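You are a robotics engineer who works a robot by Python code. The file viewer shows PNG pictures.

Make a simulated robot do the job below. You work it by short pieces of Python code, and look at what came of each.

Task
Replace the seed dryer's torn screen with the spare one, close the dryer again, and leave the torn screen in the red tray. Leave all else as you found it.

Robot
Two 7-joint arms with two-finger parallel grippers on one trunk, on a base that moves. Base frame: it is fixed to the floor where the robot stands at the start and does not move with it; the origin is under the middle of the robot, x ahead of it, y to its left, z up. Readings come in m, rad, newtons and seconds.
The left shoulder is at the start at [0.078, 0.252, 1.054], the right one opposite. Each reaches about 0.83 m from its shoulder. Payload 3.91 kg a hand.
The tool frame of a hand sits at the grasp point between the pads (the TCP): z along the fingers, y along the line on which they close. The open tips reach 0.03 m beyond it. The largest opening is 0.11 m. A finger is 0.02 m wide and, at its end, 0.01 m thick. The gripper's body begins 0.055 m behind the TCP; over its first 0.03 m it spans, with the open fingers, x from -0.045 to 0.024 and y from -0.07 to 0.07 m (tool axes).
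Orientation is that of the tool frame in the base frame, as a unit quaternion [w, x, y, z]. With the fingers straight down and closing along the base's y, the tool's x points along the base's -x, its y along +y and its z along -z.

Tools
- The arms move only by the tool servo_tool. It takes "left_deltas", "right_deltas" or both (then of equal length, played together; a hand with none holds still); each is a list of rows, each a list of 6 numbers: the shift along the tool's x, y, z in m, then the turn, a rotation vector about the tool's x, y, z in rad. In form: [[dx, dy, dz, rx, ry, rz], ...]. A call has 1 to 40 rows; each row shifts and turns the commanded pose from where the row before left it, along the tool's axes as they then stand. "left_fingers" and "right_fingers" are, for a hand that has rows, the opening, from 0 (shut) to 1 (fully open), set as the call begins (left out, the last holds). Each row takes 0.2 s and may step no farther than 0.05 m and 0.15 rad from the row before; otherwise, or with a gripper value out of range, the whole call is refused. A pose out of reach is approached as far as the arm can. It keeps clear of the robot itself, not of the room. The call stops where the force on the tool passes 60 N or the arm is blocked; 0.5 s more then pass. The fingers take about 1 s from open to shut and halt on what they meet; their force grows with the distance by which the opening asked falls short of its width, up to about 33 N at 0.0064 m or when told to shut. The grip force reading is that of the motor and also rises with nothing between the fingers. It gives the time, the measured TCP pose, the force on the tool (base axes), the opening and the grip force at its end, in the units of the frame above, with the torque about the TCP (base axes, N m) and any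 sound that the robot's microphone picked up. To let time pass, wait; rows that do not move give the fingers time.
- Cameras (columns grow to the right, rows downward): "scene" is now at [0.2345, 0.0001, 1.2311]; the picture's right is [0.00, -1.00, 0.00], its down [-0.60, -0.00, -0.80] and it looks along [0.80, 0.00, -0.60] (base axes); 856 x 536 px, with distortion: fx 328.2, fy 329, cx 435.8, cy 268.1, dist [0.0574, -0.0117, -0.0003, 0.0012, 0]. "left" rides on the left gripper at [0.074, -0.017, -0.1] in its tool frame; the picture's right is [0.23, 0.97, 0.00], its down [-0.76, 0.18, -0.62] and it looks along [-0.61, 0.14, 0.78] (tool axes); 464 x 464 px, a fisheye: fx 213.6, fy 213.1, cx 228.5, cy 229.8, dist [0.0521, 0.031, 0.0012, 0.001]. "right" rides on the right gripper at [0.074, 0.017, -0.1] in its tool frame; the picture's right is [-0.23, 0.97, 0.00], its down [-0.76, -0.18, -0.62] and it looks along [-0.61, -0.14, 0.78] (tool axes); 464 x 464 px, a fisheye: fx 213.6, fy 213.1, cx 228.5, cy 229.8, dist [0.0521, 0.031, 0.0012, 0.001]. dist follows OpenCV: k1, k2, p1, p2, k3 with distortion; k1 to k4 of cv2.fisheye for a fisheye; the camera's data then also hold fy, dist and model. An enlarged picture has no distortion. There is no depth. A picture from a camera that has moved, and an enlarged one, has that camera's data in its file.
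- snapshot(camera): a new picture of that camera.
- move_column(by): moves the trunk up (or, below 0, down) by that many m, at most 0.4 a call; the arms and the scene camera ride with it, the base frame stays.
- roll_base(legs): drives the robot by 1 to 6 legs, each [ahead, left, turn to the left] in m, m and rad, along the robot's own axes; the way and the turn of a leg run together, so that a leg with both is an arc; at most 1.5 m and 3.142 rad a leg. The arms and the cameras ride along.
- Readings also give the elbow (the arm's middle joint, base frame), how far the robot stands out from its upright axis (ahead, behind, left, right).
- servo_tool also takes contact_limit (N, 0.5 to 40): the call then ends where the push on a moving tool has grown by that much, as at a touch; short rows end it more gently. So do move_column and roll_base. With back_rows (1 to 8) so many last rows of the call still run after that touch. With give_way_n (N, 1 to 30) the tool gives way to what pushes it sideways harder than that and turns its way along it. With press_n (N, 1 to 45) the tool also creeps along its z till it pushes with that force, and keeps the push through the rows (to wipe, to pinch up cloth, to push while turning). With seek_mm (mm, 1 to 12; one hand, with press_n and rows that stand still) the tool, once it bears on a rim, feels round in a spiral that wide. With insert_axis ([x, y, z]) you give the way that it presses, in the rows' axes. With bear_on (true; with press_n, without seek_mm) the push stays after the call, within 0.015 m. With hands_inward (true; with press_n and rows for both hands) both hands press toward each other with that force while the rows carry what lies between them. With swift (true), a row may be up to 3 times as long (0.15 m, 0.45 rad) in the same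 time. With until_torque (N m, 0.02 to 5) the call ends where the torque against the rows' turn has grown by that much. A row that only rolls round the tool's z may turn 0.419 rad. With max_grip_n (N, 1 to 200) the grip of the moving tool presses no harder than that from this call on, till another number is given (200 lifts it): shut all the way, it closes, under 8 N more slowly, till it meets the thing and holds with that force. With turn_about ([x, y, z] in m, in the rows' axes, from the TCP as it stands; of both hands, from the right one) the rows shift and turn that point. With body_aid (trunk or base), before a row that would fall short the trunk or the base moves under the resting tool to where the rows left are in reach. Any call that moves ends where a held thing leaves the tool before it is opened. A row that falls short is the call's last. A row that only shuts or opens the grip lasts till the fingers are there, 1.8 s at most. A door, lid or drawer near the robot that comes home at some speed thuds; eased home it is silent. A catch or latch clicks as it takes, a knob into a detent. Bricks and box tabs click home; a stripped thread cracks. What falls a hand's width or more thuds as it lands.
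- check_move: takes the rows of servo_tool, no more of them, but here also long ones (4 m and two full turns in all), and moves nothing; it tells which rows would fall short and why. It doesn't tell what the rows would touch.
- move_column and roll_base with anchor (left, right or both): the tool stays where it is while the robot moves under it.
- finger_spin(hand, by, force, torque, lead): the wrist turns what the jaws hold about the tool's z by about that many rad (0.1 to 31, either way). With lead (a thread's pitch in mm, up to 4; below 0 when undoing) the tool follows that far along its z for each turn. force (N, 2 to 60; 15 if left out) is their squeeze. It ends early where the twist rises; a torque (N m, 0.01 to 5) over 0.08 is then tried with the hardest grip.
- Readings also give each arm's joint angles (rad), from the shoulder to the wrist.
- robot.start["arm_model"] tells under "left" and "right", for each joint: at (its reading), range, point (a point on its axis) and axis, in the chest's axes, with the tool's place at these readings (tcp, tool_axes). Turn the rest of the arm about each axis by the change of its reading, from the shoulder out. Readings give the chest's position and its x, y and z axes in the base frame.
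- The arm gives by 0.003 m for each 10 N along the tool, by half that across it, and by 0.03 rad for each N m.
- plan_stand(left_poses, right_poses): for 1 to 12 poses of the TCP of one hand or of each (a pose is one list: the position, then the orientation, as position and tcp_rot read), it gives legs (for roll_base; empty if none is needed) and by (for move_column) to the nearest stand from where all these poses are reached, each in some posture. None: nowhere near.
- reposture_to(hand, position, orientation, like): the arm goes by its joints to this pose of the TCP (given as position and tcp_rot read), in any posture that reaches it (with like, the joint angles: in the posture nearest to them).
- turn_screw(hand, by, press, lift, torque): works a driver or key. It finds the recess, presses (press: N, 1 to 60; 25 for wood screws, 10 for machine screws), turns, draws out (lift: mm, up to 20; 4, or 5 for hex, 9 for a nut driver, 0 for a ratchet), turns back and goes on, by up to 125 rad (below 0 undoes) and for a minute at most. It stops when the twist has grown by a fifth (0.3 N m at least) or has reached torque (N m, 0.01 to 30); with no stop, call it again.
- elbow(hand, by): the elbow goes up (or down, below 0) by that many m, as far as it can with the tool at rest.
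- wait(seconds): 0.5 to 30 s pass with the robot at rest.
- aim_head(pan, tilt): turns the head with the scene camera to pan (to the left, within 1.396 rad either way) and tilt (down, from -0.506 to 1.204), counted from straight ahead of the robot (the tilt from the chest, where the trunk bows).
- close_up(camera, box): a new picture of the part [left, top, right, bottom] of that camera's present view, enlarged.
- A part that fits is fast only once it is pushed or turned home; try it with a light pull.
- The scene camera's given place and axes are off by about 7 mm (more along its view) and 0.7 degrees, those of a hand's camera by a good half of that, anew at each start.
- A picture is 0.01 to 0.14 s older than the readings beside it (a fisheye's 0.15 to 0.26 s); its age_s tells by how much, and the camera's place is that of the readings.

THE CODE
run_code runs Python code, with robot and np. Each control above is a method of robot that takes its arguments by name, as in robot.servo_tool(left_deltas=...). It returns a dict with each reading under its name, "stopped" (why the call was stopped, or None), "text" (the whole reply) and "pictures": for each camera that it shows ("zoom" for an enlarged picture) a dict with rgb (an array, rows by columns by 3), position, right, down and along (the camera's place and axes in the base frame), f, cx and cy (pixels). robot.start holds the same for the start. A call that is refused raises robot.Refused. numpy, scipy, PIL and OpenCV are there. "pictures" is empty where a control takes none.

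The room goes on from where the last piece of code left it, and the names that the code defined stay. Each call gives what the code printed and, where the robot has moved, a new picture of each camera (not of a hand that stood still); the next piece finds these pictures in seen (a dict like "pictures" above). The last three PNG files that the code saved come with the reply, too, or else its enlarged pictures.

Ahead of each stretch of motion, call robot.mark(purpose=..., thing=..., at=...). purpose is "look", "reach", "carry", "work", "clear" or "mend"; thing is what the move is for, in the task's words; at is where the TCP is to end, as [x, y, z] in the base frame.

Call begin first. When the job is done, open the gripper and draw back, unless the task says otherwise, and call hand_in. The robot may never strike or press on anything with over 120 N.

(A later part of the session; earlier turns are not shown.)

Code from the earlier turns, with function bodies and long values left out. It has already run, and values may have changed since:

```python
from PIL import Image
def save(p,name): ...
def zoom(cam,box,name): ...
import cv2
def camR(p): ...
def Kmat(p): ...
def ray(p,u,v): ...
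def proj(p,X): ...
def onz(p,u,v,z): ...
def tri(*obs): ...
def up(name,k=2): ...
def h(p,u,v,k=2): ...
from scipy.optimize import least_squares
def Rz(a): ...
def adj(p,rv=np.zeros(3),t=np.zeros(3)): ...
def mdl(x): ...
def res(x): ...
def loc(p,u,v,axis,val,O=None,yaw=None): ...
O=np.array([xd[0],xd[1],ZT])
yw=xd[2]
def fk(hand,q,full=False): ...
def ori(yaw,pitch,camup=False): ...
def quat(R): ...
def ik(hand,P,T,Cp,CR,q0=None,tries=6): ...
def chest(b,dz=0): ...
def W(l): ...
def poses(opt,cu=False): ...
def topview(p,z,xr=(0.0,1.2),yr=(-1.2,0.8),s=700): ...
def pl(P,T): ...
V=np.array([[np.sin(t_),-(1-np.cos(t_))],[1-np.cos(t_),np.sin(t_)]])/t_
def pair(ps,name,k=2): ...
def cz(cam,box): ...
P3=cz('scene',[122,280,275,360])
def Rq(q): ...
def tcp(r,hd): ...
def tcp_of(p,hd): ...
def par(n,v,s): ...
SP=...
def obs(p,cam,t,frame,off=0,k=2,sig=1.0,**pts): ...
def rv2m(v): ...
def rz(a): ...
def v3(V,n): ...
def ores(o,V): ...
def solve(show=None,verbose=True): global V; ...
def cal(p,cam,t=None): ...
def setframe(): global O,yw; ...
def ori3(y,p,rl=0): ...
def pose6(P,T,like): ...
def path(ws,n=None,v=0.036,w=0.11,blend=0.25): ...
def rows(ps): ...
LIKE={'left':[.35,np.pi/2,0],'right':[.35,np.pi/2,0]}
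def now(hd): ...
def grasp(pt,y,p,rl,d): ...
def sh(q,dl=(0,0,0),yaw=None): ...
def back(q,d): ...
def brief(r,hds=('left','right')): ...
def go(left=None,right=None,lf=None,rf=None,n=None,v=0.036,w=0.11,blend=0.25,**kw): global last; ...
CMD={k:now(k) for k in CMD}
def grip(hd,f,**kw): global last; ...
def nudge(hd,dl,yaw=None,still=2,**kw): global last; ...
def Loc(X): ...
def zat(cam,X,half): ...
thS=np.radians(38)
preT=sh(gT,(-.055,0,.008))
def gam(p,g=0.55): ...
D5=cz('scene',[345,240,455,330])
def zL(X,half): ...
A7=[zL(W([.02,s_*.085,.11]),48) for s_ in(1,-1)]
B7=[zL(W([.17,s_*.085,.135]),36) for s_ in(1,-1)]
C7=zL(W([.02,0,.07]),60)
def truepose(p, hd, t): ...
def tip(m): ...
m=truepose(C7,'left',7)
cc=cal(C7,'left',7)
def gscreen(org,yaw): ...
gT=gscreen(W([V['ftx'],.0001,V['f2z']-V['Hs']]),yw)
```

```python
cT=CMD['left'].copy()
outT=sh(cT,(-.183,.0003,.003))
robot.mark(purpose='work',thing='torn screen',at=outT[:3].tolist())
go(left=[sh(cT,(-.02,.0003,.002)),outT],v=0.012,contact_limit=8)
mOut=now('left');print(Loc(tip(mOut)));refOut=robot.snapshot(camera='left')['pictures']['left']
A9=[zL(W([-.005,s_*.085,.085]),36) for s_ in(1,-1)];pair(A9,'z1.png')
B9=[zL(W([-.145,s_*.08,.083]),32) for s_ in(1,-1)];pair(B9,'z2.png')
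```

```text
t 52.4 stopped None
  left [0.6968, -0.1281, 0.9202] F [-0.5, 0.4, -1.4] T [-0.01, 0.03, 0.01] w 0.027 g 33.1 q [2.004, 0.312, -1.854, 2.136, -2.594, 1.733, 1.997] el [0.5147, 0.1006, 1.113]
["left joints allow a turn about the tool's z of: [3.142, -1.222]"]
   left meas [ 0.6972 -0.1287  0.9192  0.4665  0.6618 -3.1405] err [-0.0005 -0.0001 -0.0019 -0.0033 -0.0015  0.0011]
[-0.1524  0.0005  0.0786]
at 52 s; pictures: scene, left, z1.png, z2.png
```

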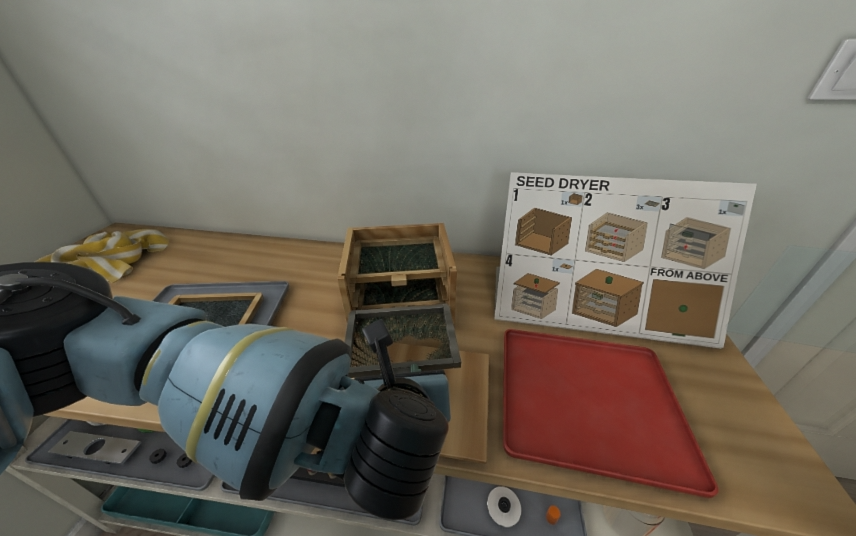

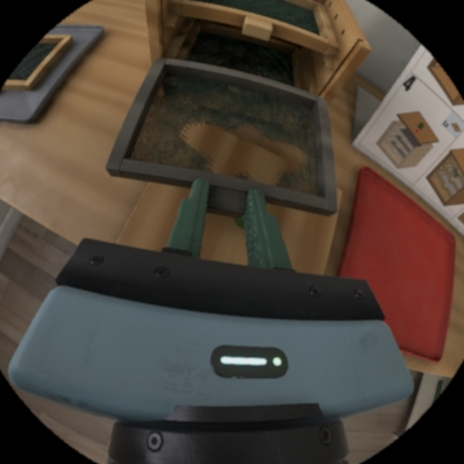

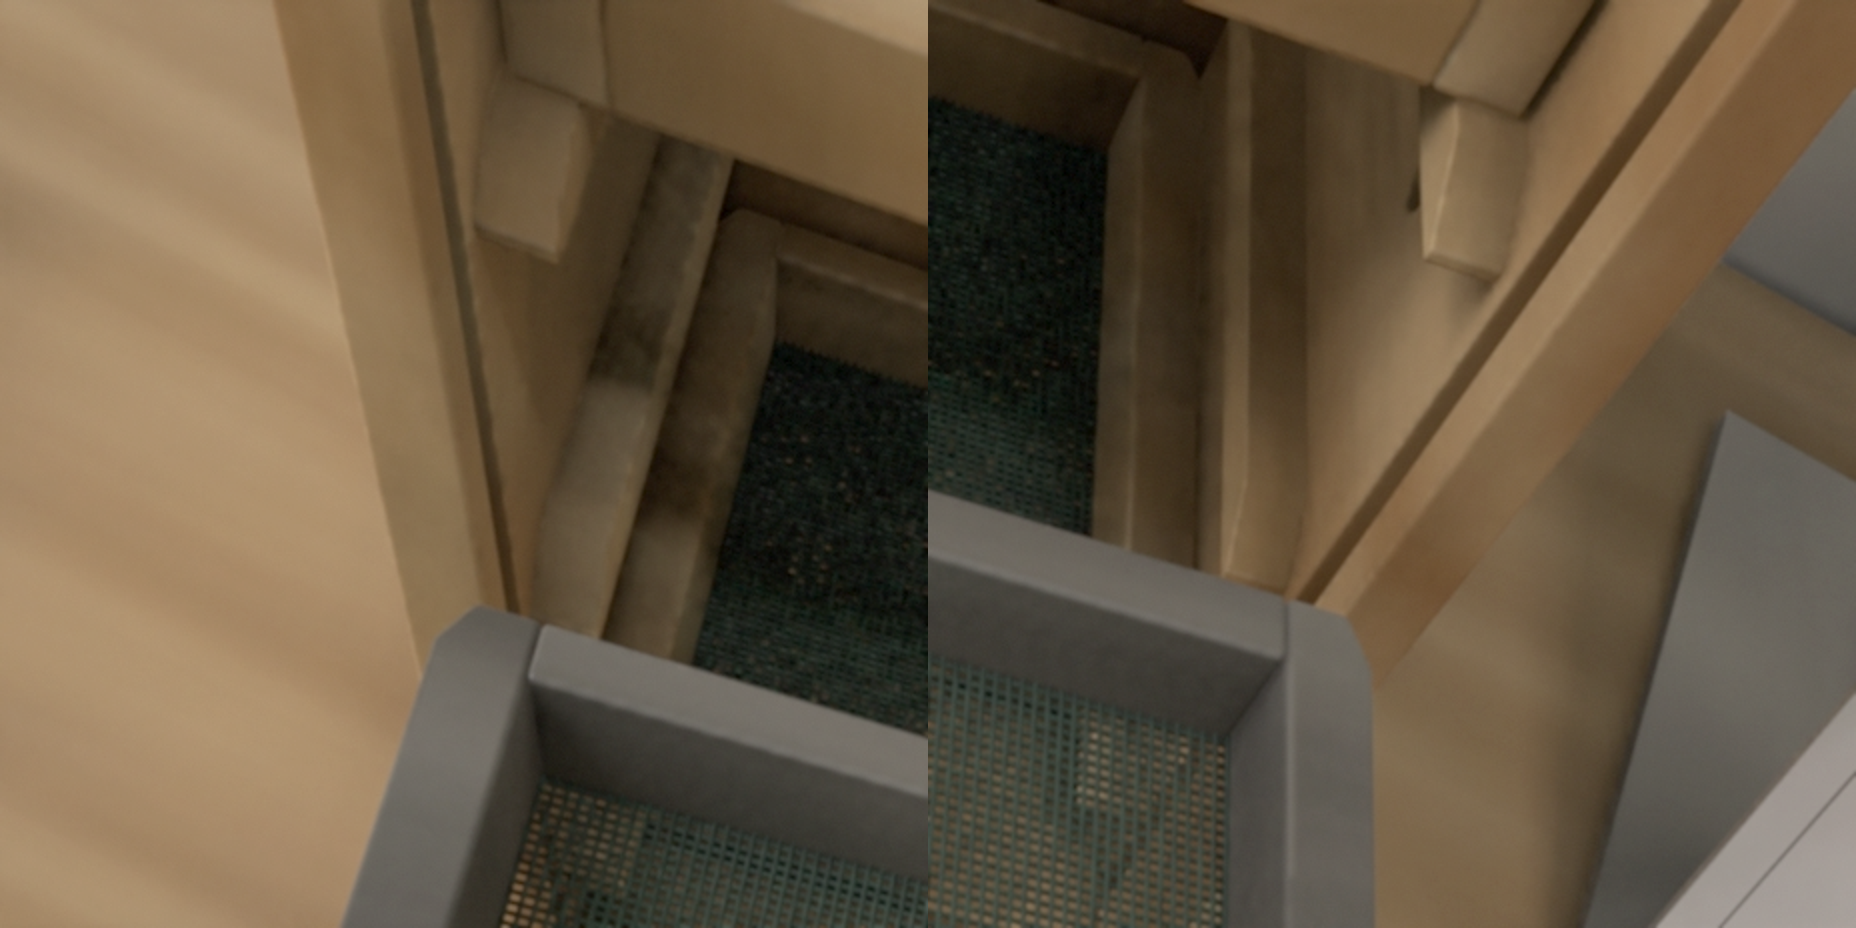

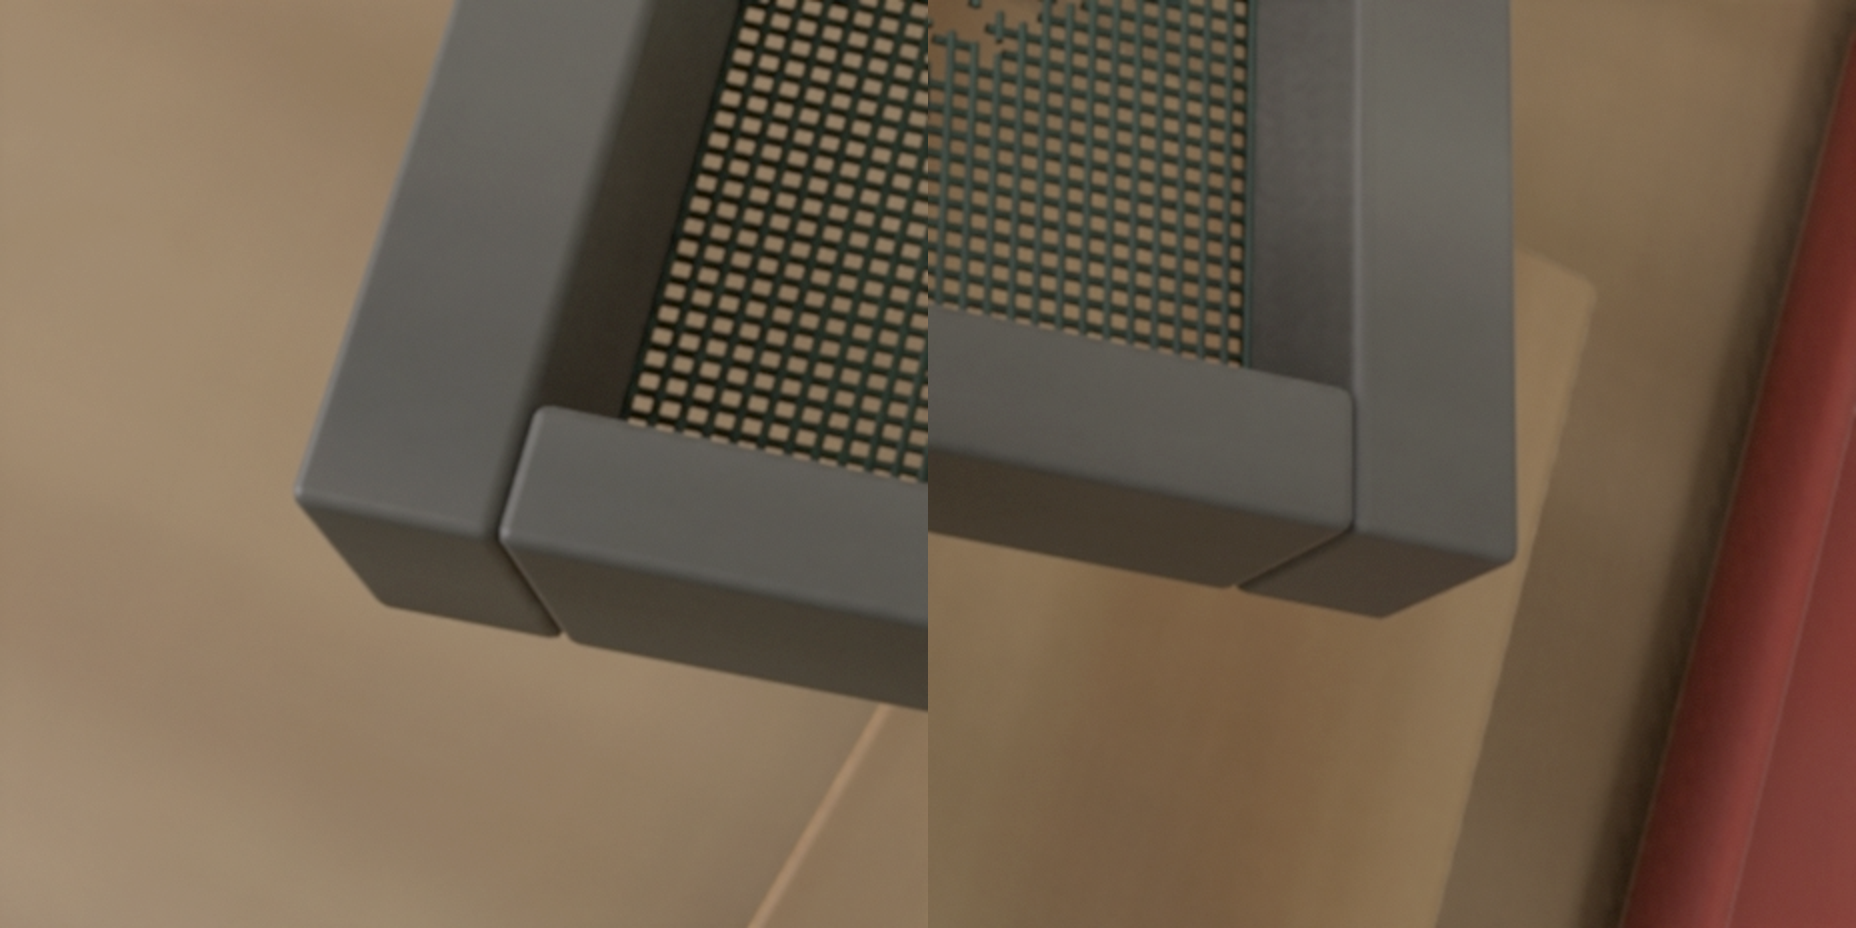

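```python
def pnp(obsl,x0):
    # obsl: (picture, off, {name:(u,v)}); returns the screen's pose in the dryer frame: x,y,z,roll,pitch,yaw
    def f(x):
        out=[]
        for p,off,pts in obsl:
            X=np.array([eval(SP[n],{},V) for n in pts],float)@(rz(x[5])@rv2m([x[3],x[4],0])).T+x[:3]
            out.append((proj(p,X@rz(yw).T+O)-np.array([((u-off+.5)/2-.5,(v+.5)/2-.5) for u,v in pts.values()])).ravel())
        return np.concatenate(out)
    s=least_squares(f,x0);return s.x,np.abs(s.fun).max()
cl=lambda p:cal(p,'left')
xT,e=pnp([(cl(A9[0]),0,dict(sBLt=(543,623),iBL=(527,679))),(cl(A9[1]),928,dict(sBRt=(1287,599),iBR=(1284,658))),(cl(B9[0]),0,dict(sFLt=(497,537),sFLb=(565,640),iFL=(535,403))),(cl(B9[1]),928,dict(sFRt=(1355,528),sFRb=(1233,588),iFR=(1354,391)))],[-.148,0,.07,0,0,0]);print(xT,e)
print('dryer pts',proj(cl(A9[0]),W(eval(SP['f3Lb'],{},V)))*2+.5,proj(cl(A9[1]),W(eval(SP['f3Rb'],{},V)))*2+[928.5,.5])
sc=cal(seen['scene'],'scene',4)
rc=np.array([onz(sc,u,v,V['dz']+.013) for u,v in [(505,328),(655,348),(721,496),(503,453)]]);print(rc,rc.mean(0))
ry=0.08
org=rc.mean(0)-rz(ry)@[.058,0,0];org[2]=V['sz']
redT=gscreen(org,ry);print(redT)
hi=redT.copy();hi[2]=CMD['left'][2]
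print(robot.check_move(left_deltas=rows([CMD['left'],hi,redT,sh(back(redT,.02),(0,0,.07))]))['text'])
pair([gam(cz('scene',[345,265,455,325]))],'z1.png')
```

```text
[-0.1482  0.0005  0.0714  0.0006  0.0046 -0.0024] 1.1466452867773569
dryer pts [[599.3406  96.5517]] [[1423.2254   74.8635]]
[[ 0.9269 -0.2411  0.8352]
 [ 0.9764 -0.5066  0.8352]
 [ 0.7414 -0.5449  0.8352]
 [ 0.6911 -0.2821  0.8352]] [ 0.834  -0.3937  0.8352]
[ 0.7486 -0.4005  0.8524  0.08    0.6632 -3.1416]
left hand would fall short: row 1, 2, 3 (row 1: the arm would meet the robot's body; short by 0.033 m and 0.052 rad; the last pose is in reach with the trunk moved by 0.05 m; with body_aid the robot looks for a place from which the rows are in reach)
at 52 s; pictures: scene, z1.png
```

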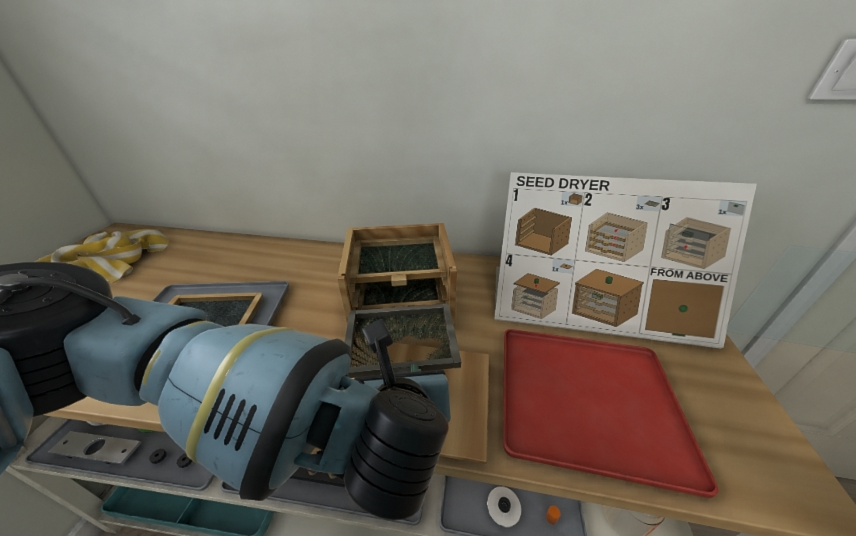

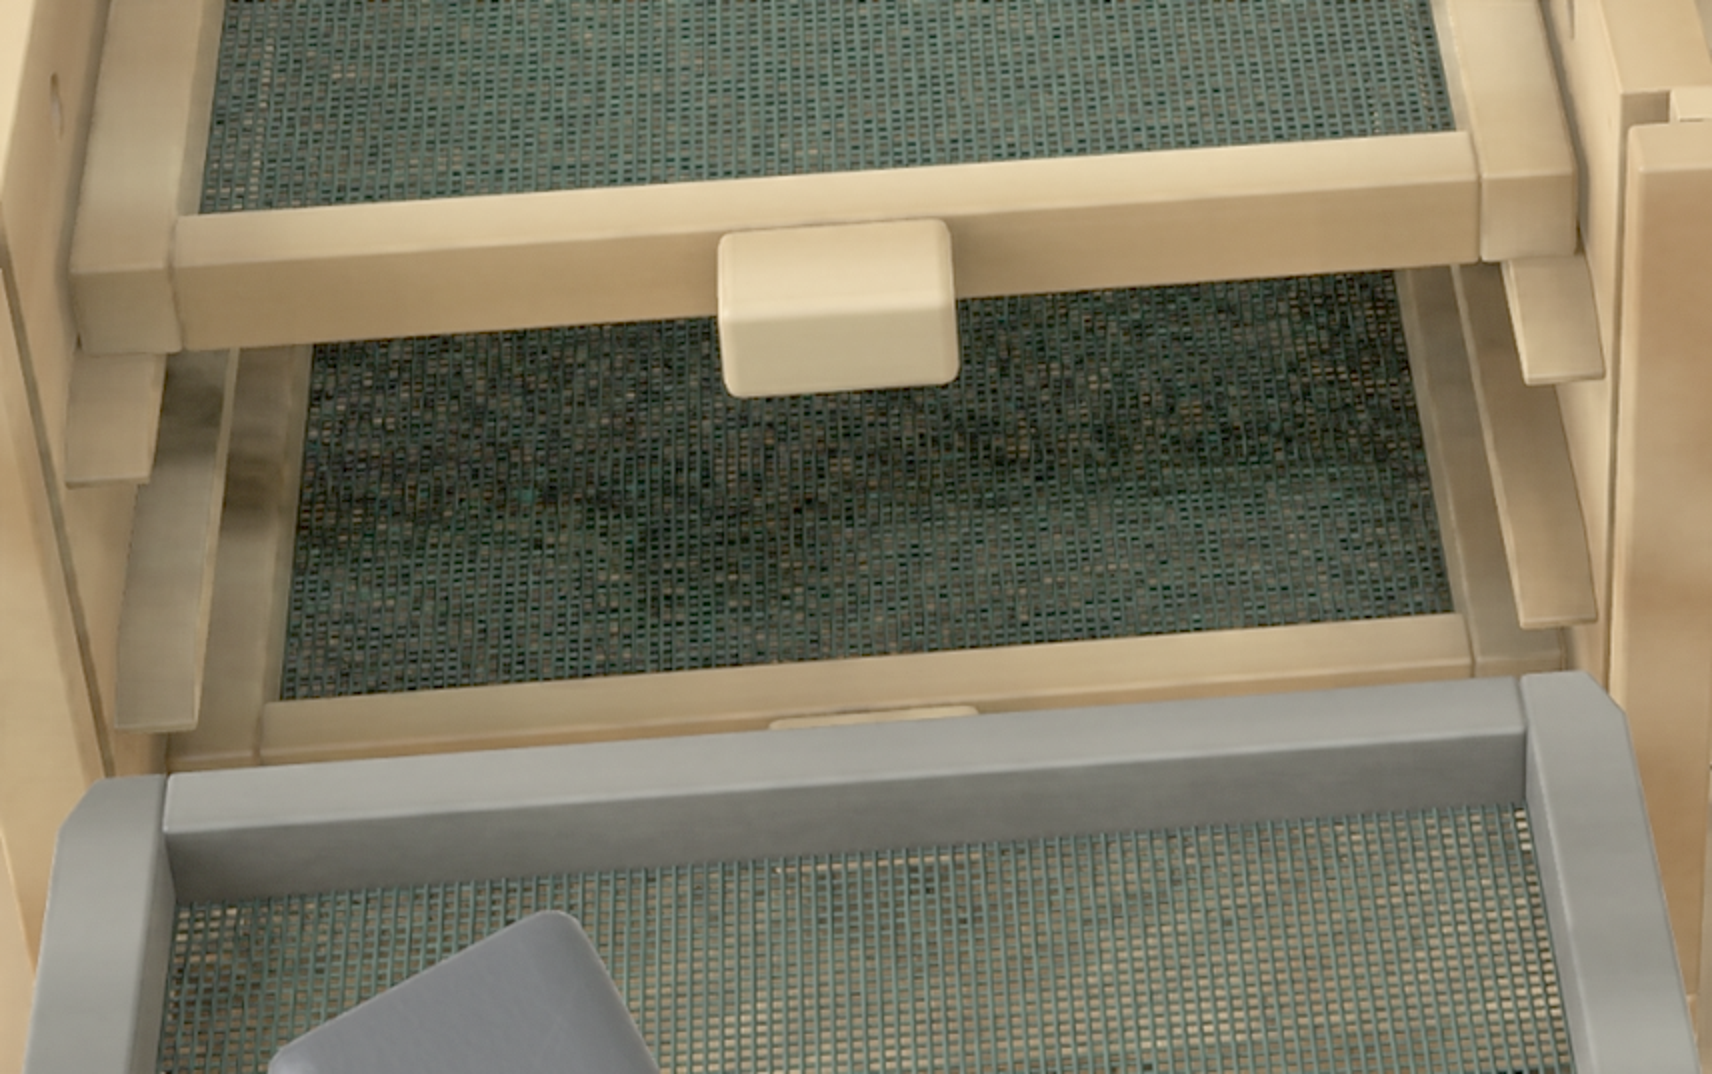

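```python
ty=0.187
for ry,dl in ((0.0,(.008,.01)),(-0.08,(.005,.008)),(-0.15,(.003,.005)),(-0.25,(0,0))):
    org=rc.mean(0)+rz(ty)@[dl[0],dl[1],0]-rz(ry)@[.0665,0,0];org[2]=V['sz']
    q=gscreen(org,ry);hi=q.copy();hi[2]=CMD['left'][2]
    cs=np.array([(0,.091,0),(0,-.091,0),(.133,.091,0),(.133,-.091,0)])@rz(ry).T+org
    ext=np.abs((cs-rc.mean(0))@rz(ty)).max(0)
    print(ry,'margins',.12-ext[0],.135-ext[1],robot.check_move(left_deltas=rows(path([CMD['left'],hi,q])+[sh(q,(0,0,.07))]))['text'])
```

```text
0.0 margins 0.029741339585071108 0.02322330788485613 every row is in reach
-0.08 margins 0.026846968505894256 0.021679136806532426 every row is in reach
-0.15 margins 0.0241507491020799 0.022129957097301978 every row is in reach
-0.25 margins 0.02123599028142381 0.02440733856443658 every row is in reach
at 52 s; pictures: scene
```

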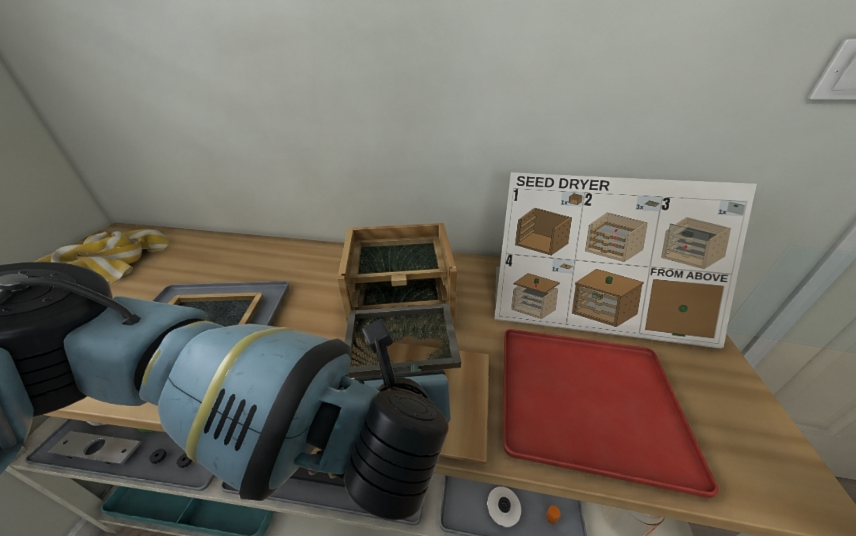

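```python
ry=-0.12
org=rc.mean(0)+rz(ty)@[.004,.005,0]-rz(ry)@[.0665,0,0];org[2]=V['sz']
redT=gscreen(org,ry);hi=redT.copy();hi[2]=CMD['left'][2]
robot.mark(purpose='carry',thing='torn screen',at=redT[:3].tolist())
go(left=[hi,sh(redT,(0,0,.01))],v=0.028,w=0.08,blend=0.4)
if not last['stopped']:
    go(left=[sh(redT,(0,0,-.003))],v=0.002,contact_limit=2.5)
    print(CMD['left'][2]-redT[2])
```

```text
t 55.7 stopped None
  left [0.742, -0.375, 0.8618] F [-0.3, 0.3, -0.6] T [0.02, 0.06, -0.01] w 0.027 g 33.2 q [1.92, -0.225, -1.944, 1.646, -2.679, 1.274, 1.761] el [0.5649, -0.0683, 1.0852]
["left joints allow a turn about the tool's z of: [0.349, -1.396]"]
   left meas [ 0.7435 -0.3767  0.8601 -0.1191  0.6652 -3.1361] err [-0.      0.     -0.0023  0.0009  0.002   0.0055]
t 57.8 stopped stopped in row 8 (left hand): the force on the tool changed by as much as was asked; the commanded pose now lies on the row's line, as far along as the tool got
  left [0.7431, -0.3761, 0.8519] F [-0.8, 1.0, 1.0] T [-0.01, 0.01, 0.0] w 0.027 g 32.8 q [1.908, -0.236, -1.97, 1.628, -2.702, 1.26, 1.784] el [0.5641, -0.0742, 1.0797]
["left joints allow a turn about the tool's z of: [0.349, -1.396]", "stopped in row 8 (left hand): the force on the tool changed by as much as was asked; the commanded pose now lies on the row's line, as far along as the tool got"]
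   left meas [ 0.7426 -0.3782  0.8498 -0.121   0.6597 -3.1402] err [-0.0009 -0.0014  0.0004 -0.001  -0.0036  0.0014]
-0.002567736469315629
at 58 s; pictures: scene, left
```

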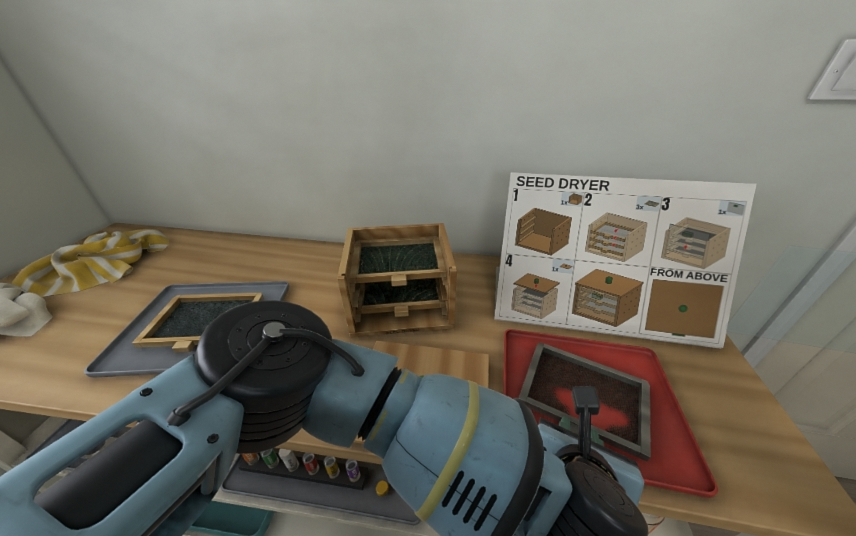

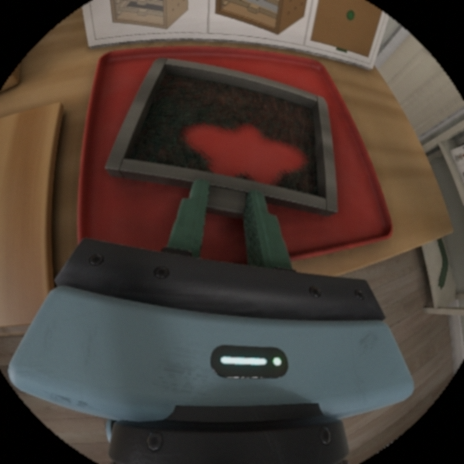

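```python
gS=gscreen([V['sx'],V['sy'],V['sz']],V['syaw'])
preS=sh(gS,(-.018,0,.028),V['syaw'])
c0=CMD['left'].copy()
w1=sh(c0,(-.005,.01,.085),0);w2=sh(gS,(-.02,-.06,.085),V['syaw'])
t=robot.check_move(left_deltas=rows(path([c0,w1,w2,preS],blend=.5)))['text'];print(t)
if t.startswith('every'):
    robot.mark(purpose='clear',thing='torn screen',at=w1[:3].tolist())
    grip('left',0.45)
    robot.mark(purpose='reach',thing='spare screen',at=gS[:3].tolist())
    go(left=[w1,w2,preS],blend=.5)
    def Sw(l): return np.array([V['sx'],V['sy'],V['sz']])+rz(V['syaw'])@np.array(l)
    A10=[zL(Sw([.128,s_*.08,.012]),30) for s_ in(1,-1)];pair(A10,'z1.png')
    B10=[zL(Sw([.003,s_*.08,.012]),30) for s_ in(1,-1)];pair(B10,'z2.png')
```

```text
every row is in reach
t 58.4 stopped None
  left [0.7436, -0.3752, 0.8503] F [0.4, 0.3, -0.1] T [0.01, 0.03, -0.02] w 0.0498 g 0.0 q [1.908, -0.232, -1.97, 1.632, -2.704, 1.26, 1.785] el [0.5636, -0.071, 1.0772]
["left joints allow a turn about the tool's z of: [0.349, -1.396]"]
   meas [ 0.7422 -0.3771  0.8507 -0.124   0.6596 -3.1404] err [-0.0004  0.0011  0.0009 -0.003  -0.0001 -0.0001]
t 63.5 stopped None
  left [0.6428, 0.3045, 0.8816] F [-0.3, 1.0, 0.6] T [0.0, 0.0, 0.0] w 0.0498 g 0.2 q [2.159, 1.325, -2.121, 1.801, -2.611, 0.515, 1.246] el [0.2249, 0.2546, 1.1306]
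["left joints allow a turn about the tool's z of: [4.538, -1.92]"]
   left meas [ 0.6417  0.3029  0.8815  0.4073  0.6692 -3.1347] err [-0.0015  0.002   0.0011  0.004   0.0059  0.0069]
at 64 s; pictures: scene, left, z1.png, z2.png
```

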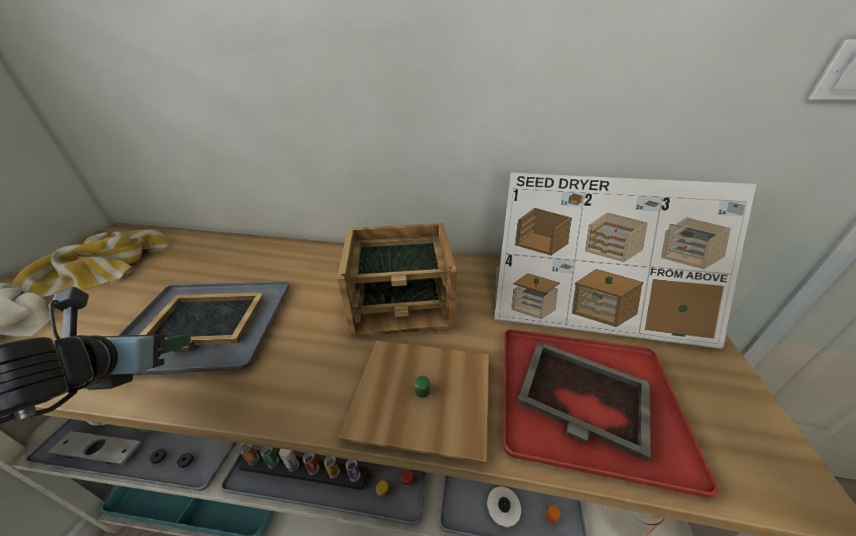

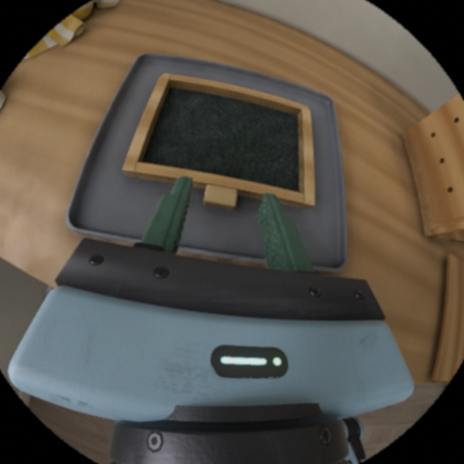

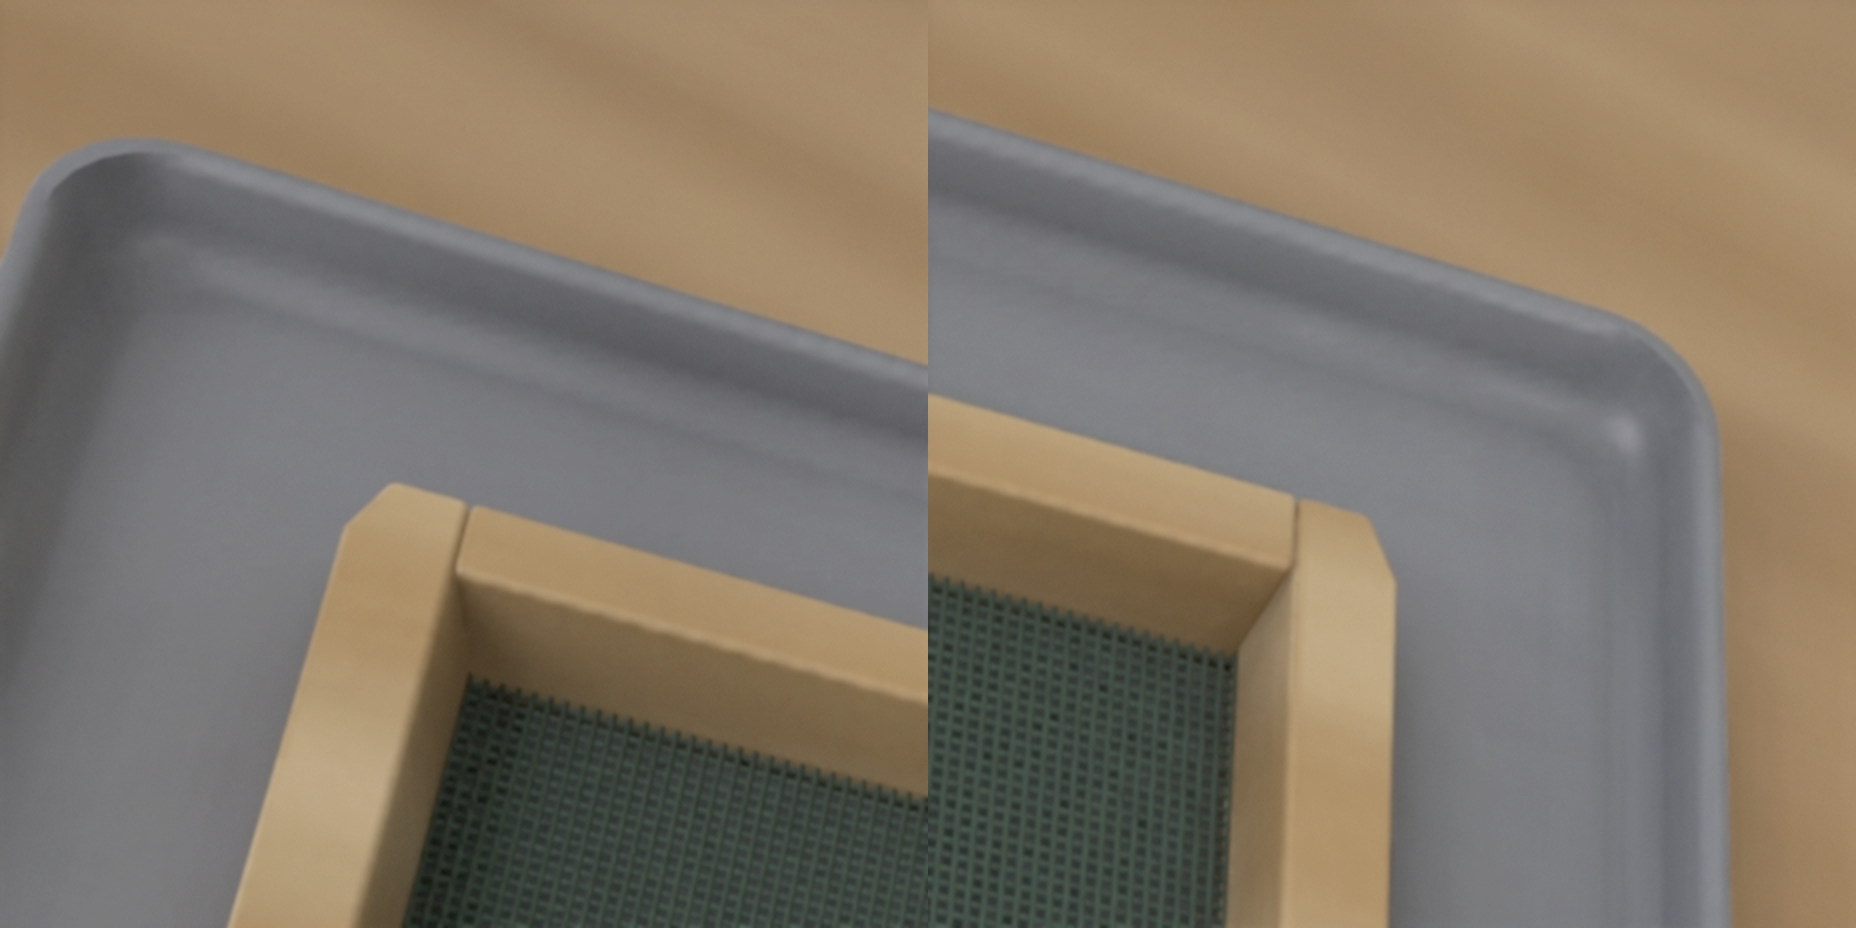

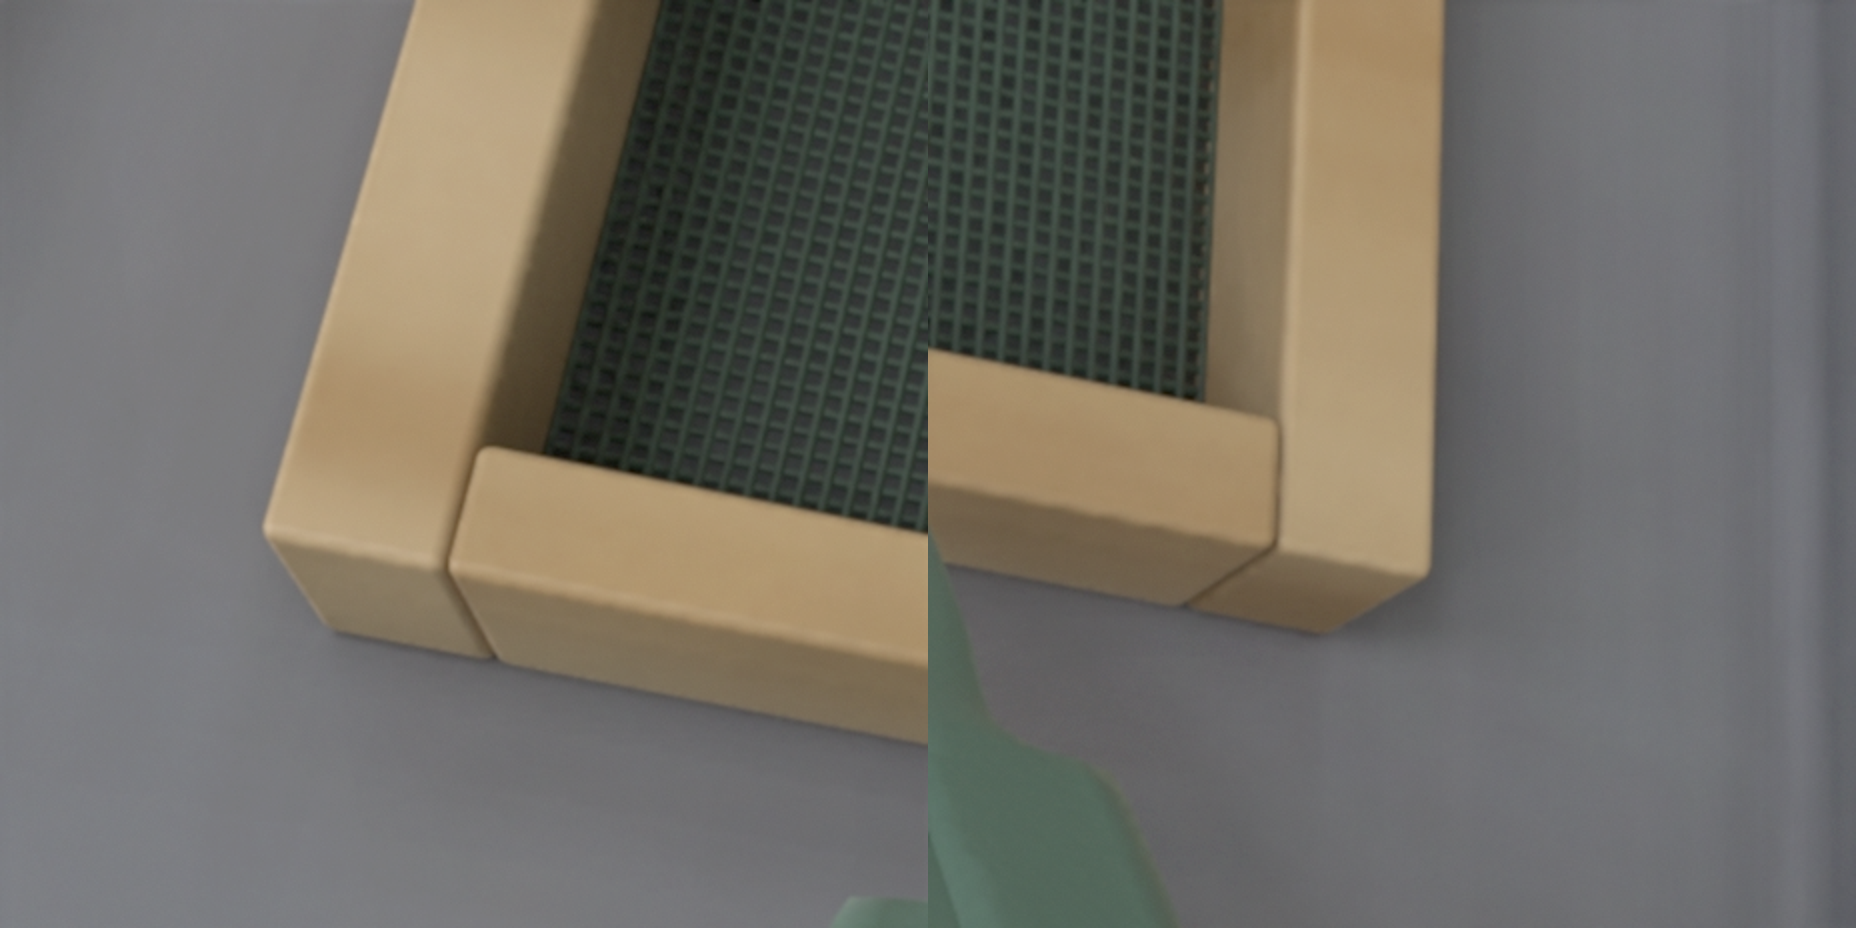

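```python
x0=np.r_[Loc([V['sx'],V['sy'],V['sz']]),0,0,V['syaw']-yw]
xS,e=pnp([(cl(A10[0]),0,dict(sBLt=(470,503),iBL=(454,571))),(cl(A10[1]),928,dict(sBRt=(1298,496),iBR=(1294,570))),(cl(B10[0]),0,dict(sFLt=(445,568),sFLb=(497,660),iFL=(479,444))),(cl(B10[1]),928,dict(sFRt=(1278,545),sFRb=(1185,606),iFR=(1281,420)))],x0);print(x0,xS,e)
m=now('left');print('cam-derived',m,'reading',pose6(*tcp(last,'left'),LIKE['left']))
print(gscreen(W(xS[:3]),yw+xS[5]),gS)
```

```text
[ 0.0159  0.405   0.0022  0.      0.     -0.0666] [ 0.0145  0.4093 -0.0004  0.0015  0.0017 -0.0633] 1.3152793731769634
cam-derived [ 0.6417  0.3029  0.8815  0.4073  0.6692 -3.1347] reading [ 0.6428  0.3045  0.8816  0.4069  0.6677 -3.133 ]
[ 0.6567  0.311   0.8498  0.4066  0.6632 -3.1416] [ 0.6598  0.308   0.8524  0.4033  0.6632 -3.1416]
at 64 s; pictures: none, as the robot has not moved
```

```python
P4=cz('scene',[122,280,275,360])
im=cv2.resize(P4['rgb'],None,fx=2,fy=2,interpolation=cv2.INTER_CUBIC);pc=cal(P4,'scene',4)
T=ori3(*m[3:])
for n in ('sBLt','sBRt','sFRt','cFRt'):
    u,v=proj(pc,Sw(eval(SP[n],{},V)))[0]*2+.5;cv2.circle(im,(int(u),int(v)),4,(255,0,0),1)
for n in ('pn5','pf5','mn5'):
    u,v=proj(pc,m[:3]+T@eval(SP[n],{},V))[0]*2+.5;cv2.circle(im,(int(u),int(v)),4,(255,255,0),1)
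Image.fromarray(im).save('z1.png');print(P4['position'],P3['position'],P4['along'],P3['along'])
```

```text
[ 0.4563 -0.268   1.3162] [ 0.4564 -0.2674  1.3143] [ 0.751   0.2752 -0.6002] [ 0.7513  0.2751 -0.5999]
at 64 s; pictures: z1.png
```

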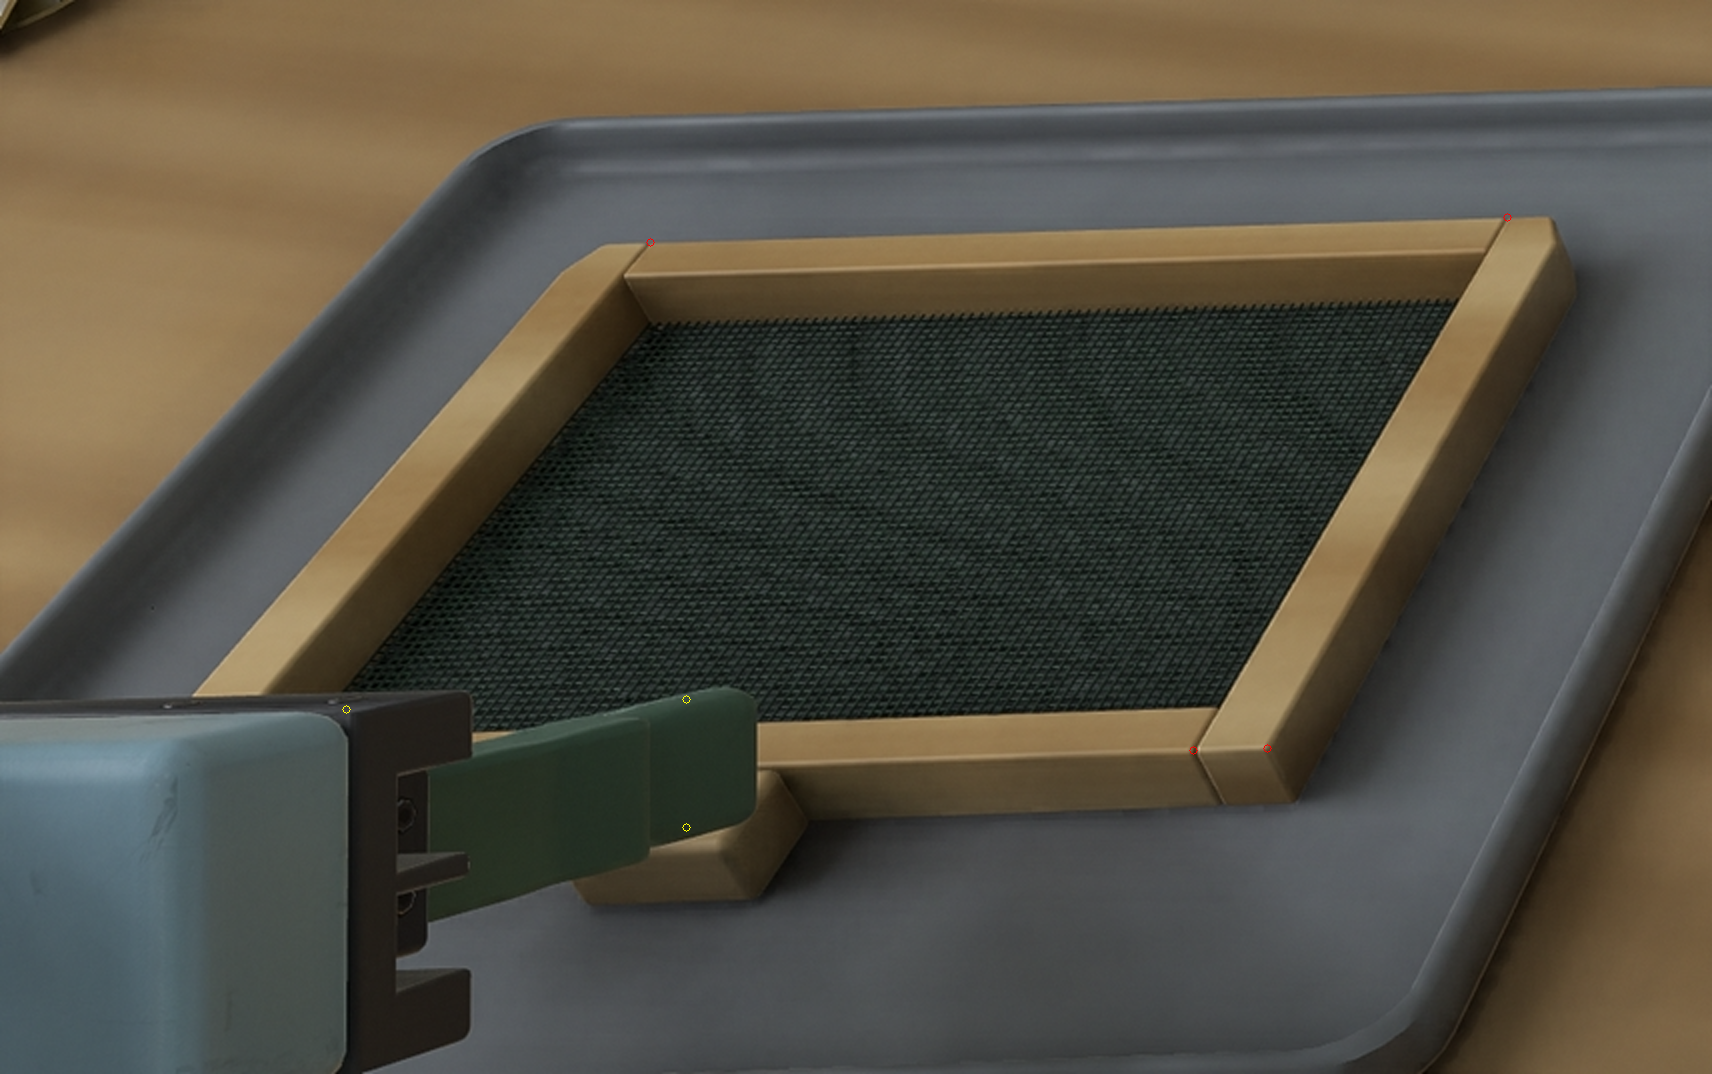

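```python
CMD['left']=m.copy()
gS2=gscreen(W(xS[:3]),yw+xS[5]);gS2[2]-=.0005;gS2[4]+=.004
robot.mark(purpose='reach',thing='spare screen',at=gS2[:3].tolist())
go(left=[gS2],v=0.008,contact_limit=4)
if not last['stopped']:
    mS=grip('left',0.0)
    def inhand():
        # enlarged views of the held screen's corners, in the boxes used for the torn one
        q=now('left');t_=tip(q);R=rz(q[3])
        A=[zL(t_+R@[.135,s_*.082,.005],32) for s_ in(1,-1)];B=[zL(t_+R@[.007,s_*.08,.004],32) for s_ in(1,-1)]
        pair(A,'z1.png');pair(B,'z2.png');return A,B
    A11,B11=inhand();pair([gam(cz('left',[170,150,290,260]),.7)],'z3.png')
```

```text
t 65.6 stopped None
  left [0.6589, 0.3102, 0.8507] F [-0.5, -0.1, 2.8] T [0.12, -0.02, 0.04] w 0.0498 g 0.2 q [2.039, 1.246, -2.073, 1.689, -2.709, 0.456, 1.36] el [0.2527, 0.2535, 1.1184]
["left joints allow a turn about the tool's z of: [4.538, -1.92]"]
   left meas [ 0.6601  0.3099  0.8509  0.4011  0.6647 -3.1458] err [ 0.0034 -0.0011  0.0016 -0.0055 -0.0025 -0.0042]
t 66.3 stopped None
  left [0.6602, 0.3114, 0.851] F [-0.5, -0.6, 3.0] T [0.0, -0.02, -0.02] w 0.0272 g 32.8 q [2.028, 1.246, -2.066, 1.689, -2.724, 0.456, 1.37] el [0.252, 0.2523, 1.1172]
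["left joints allow a turn about the tool's z of: [4.538, -1.92]"]
   meas [ 0.6598  0.3093  0.8492  0.403   0.6634 -3.1419] err [ 0.0031 -0.0017 -0.0001 -0.0036 -0.0038 -0.0003]
at 66 s; pictures: scene, left, z1.png, z2.png, z3.png
```

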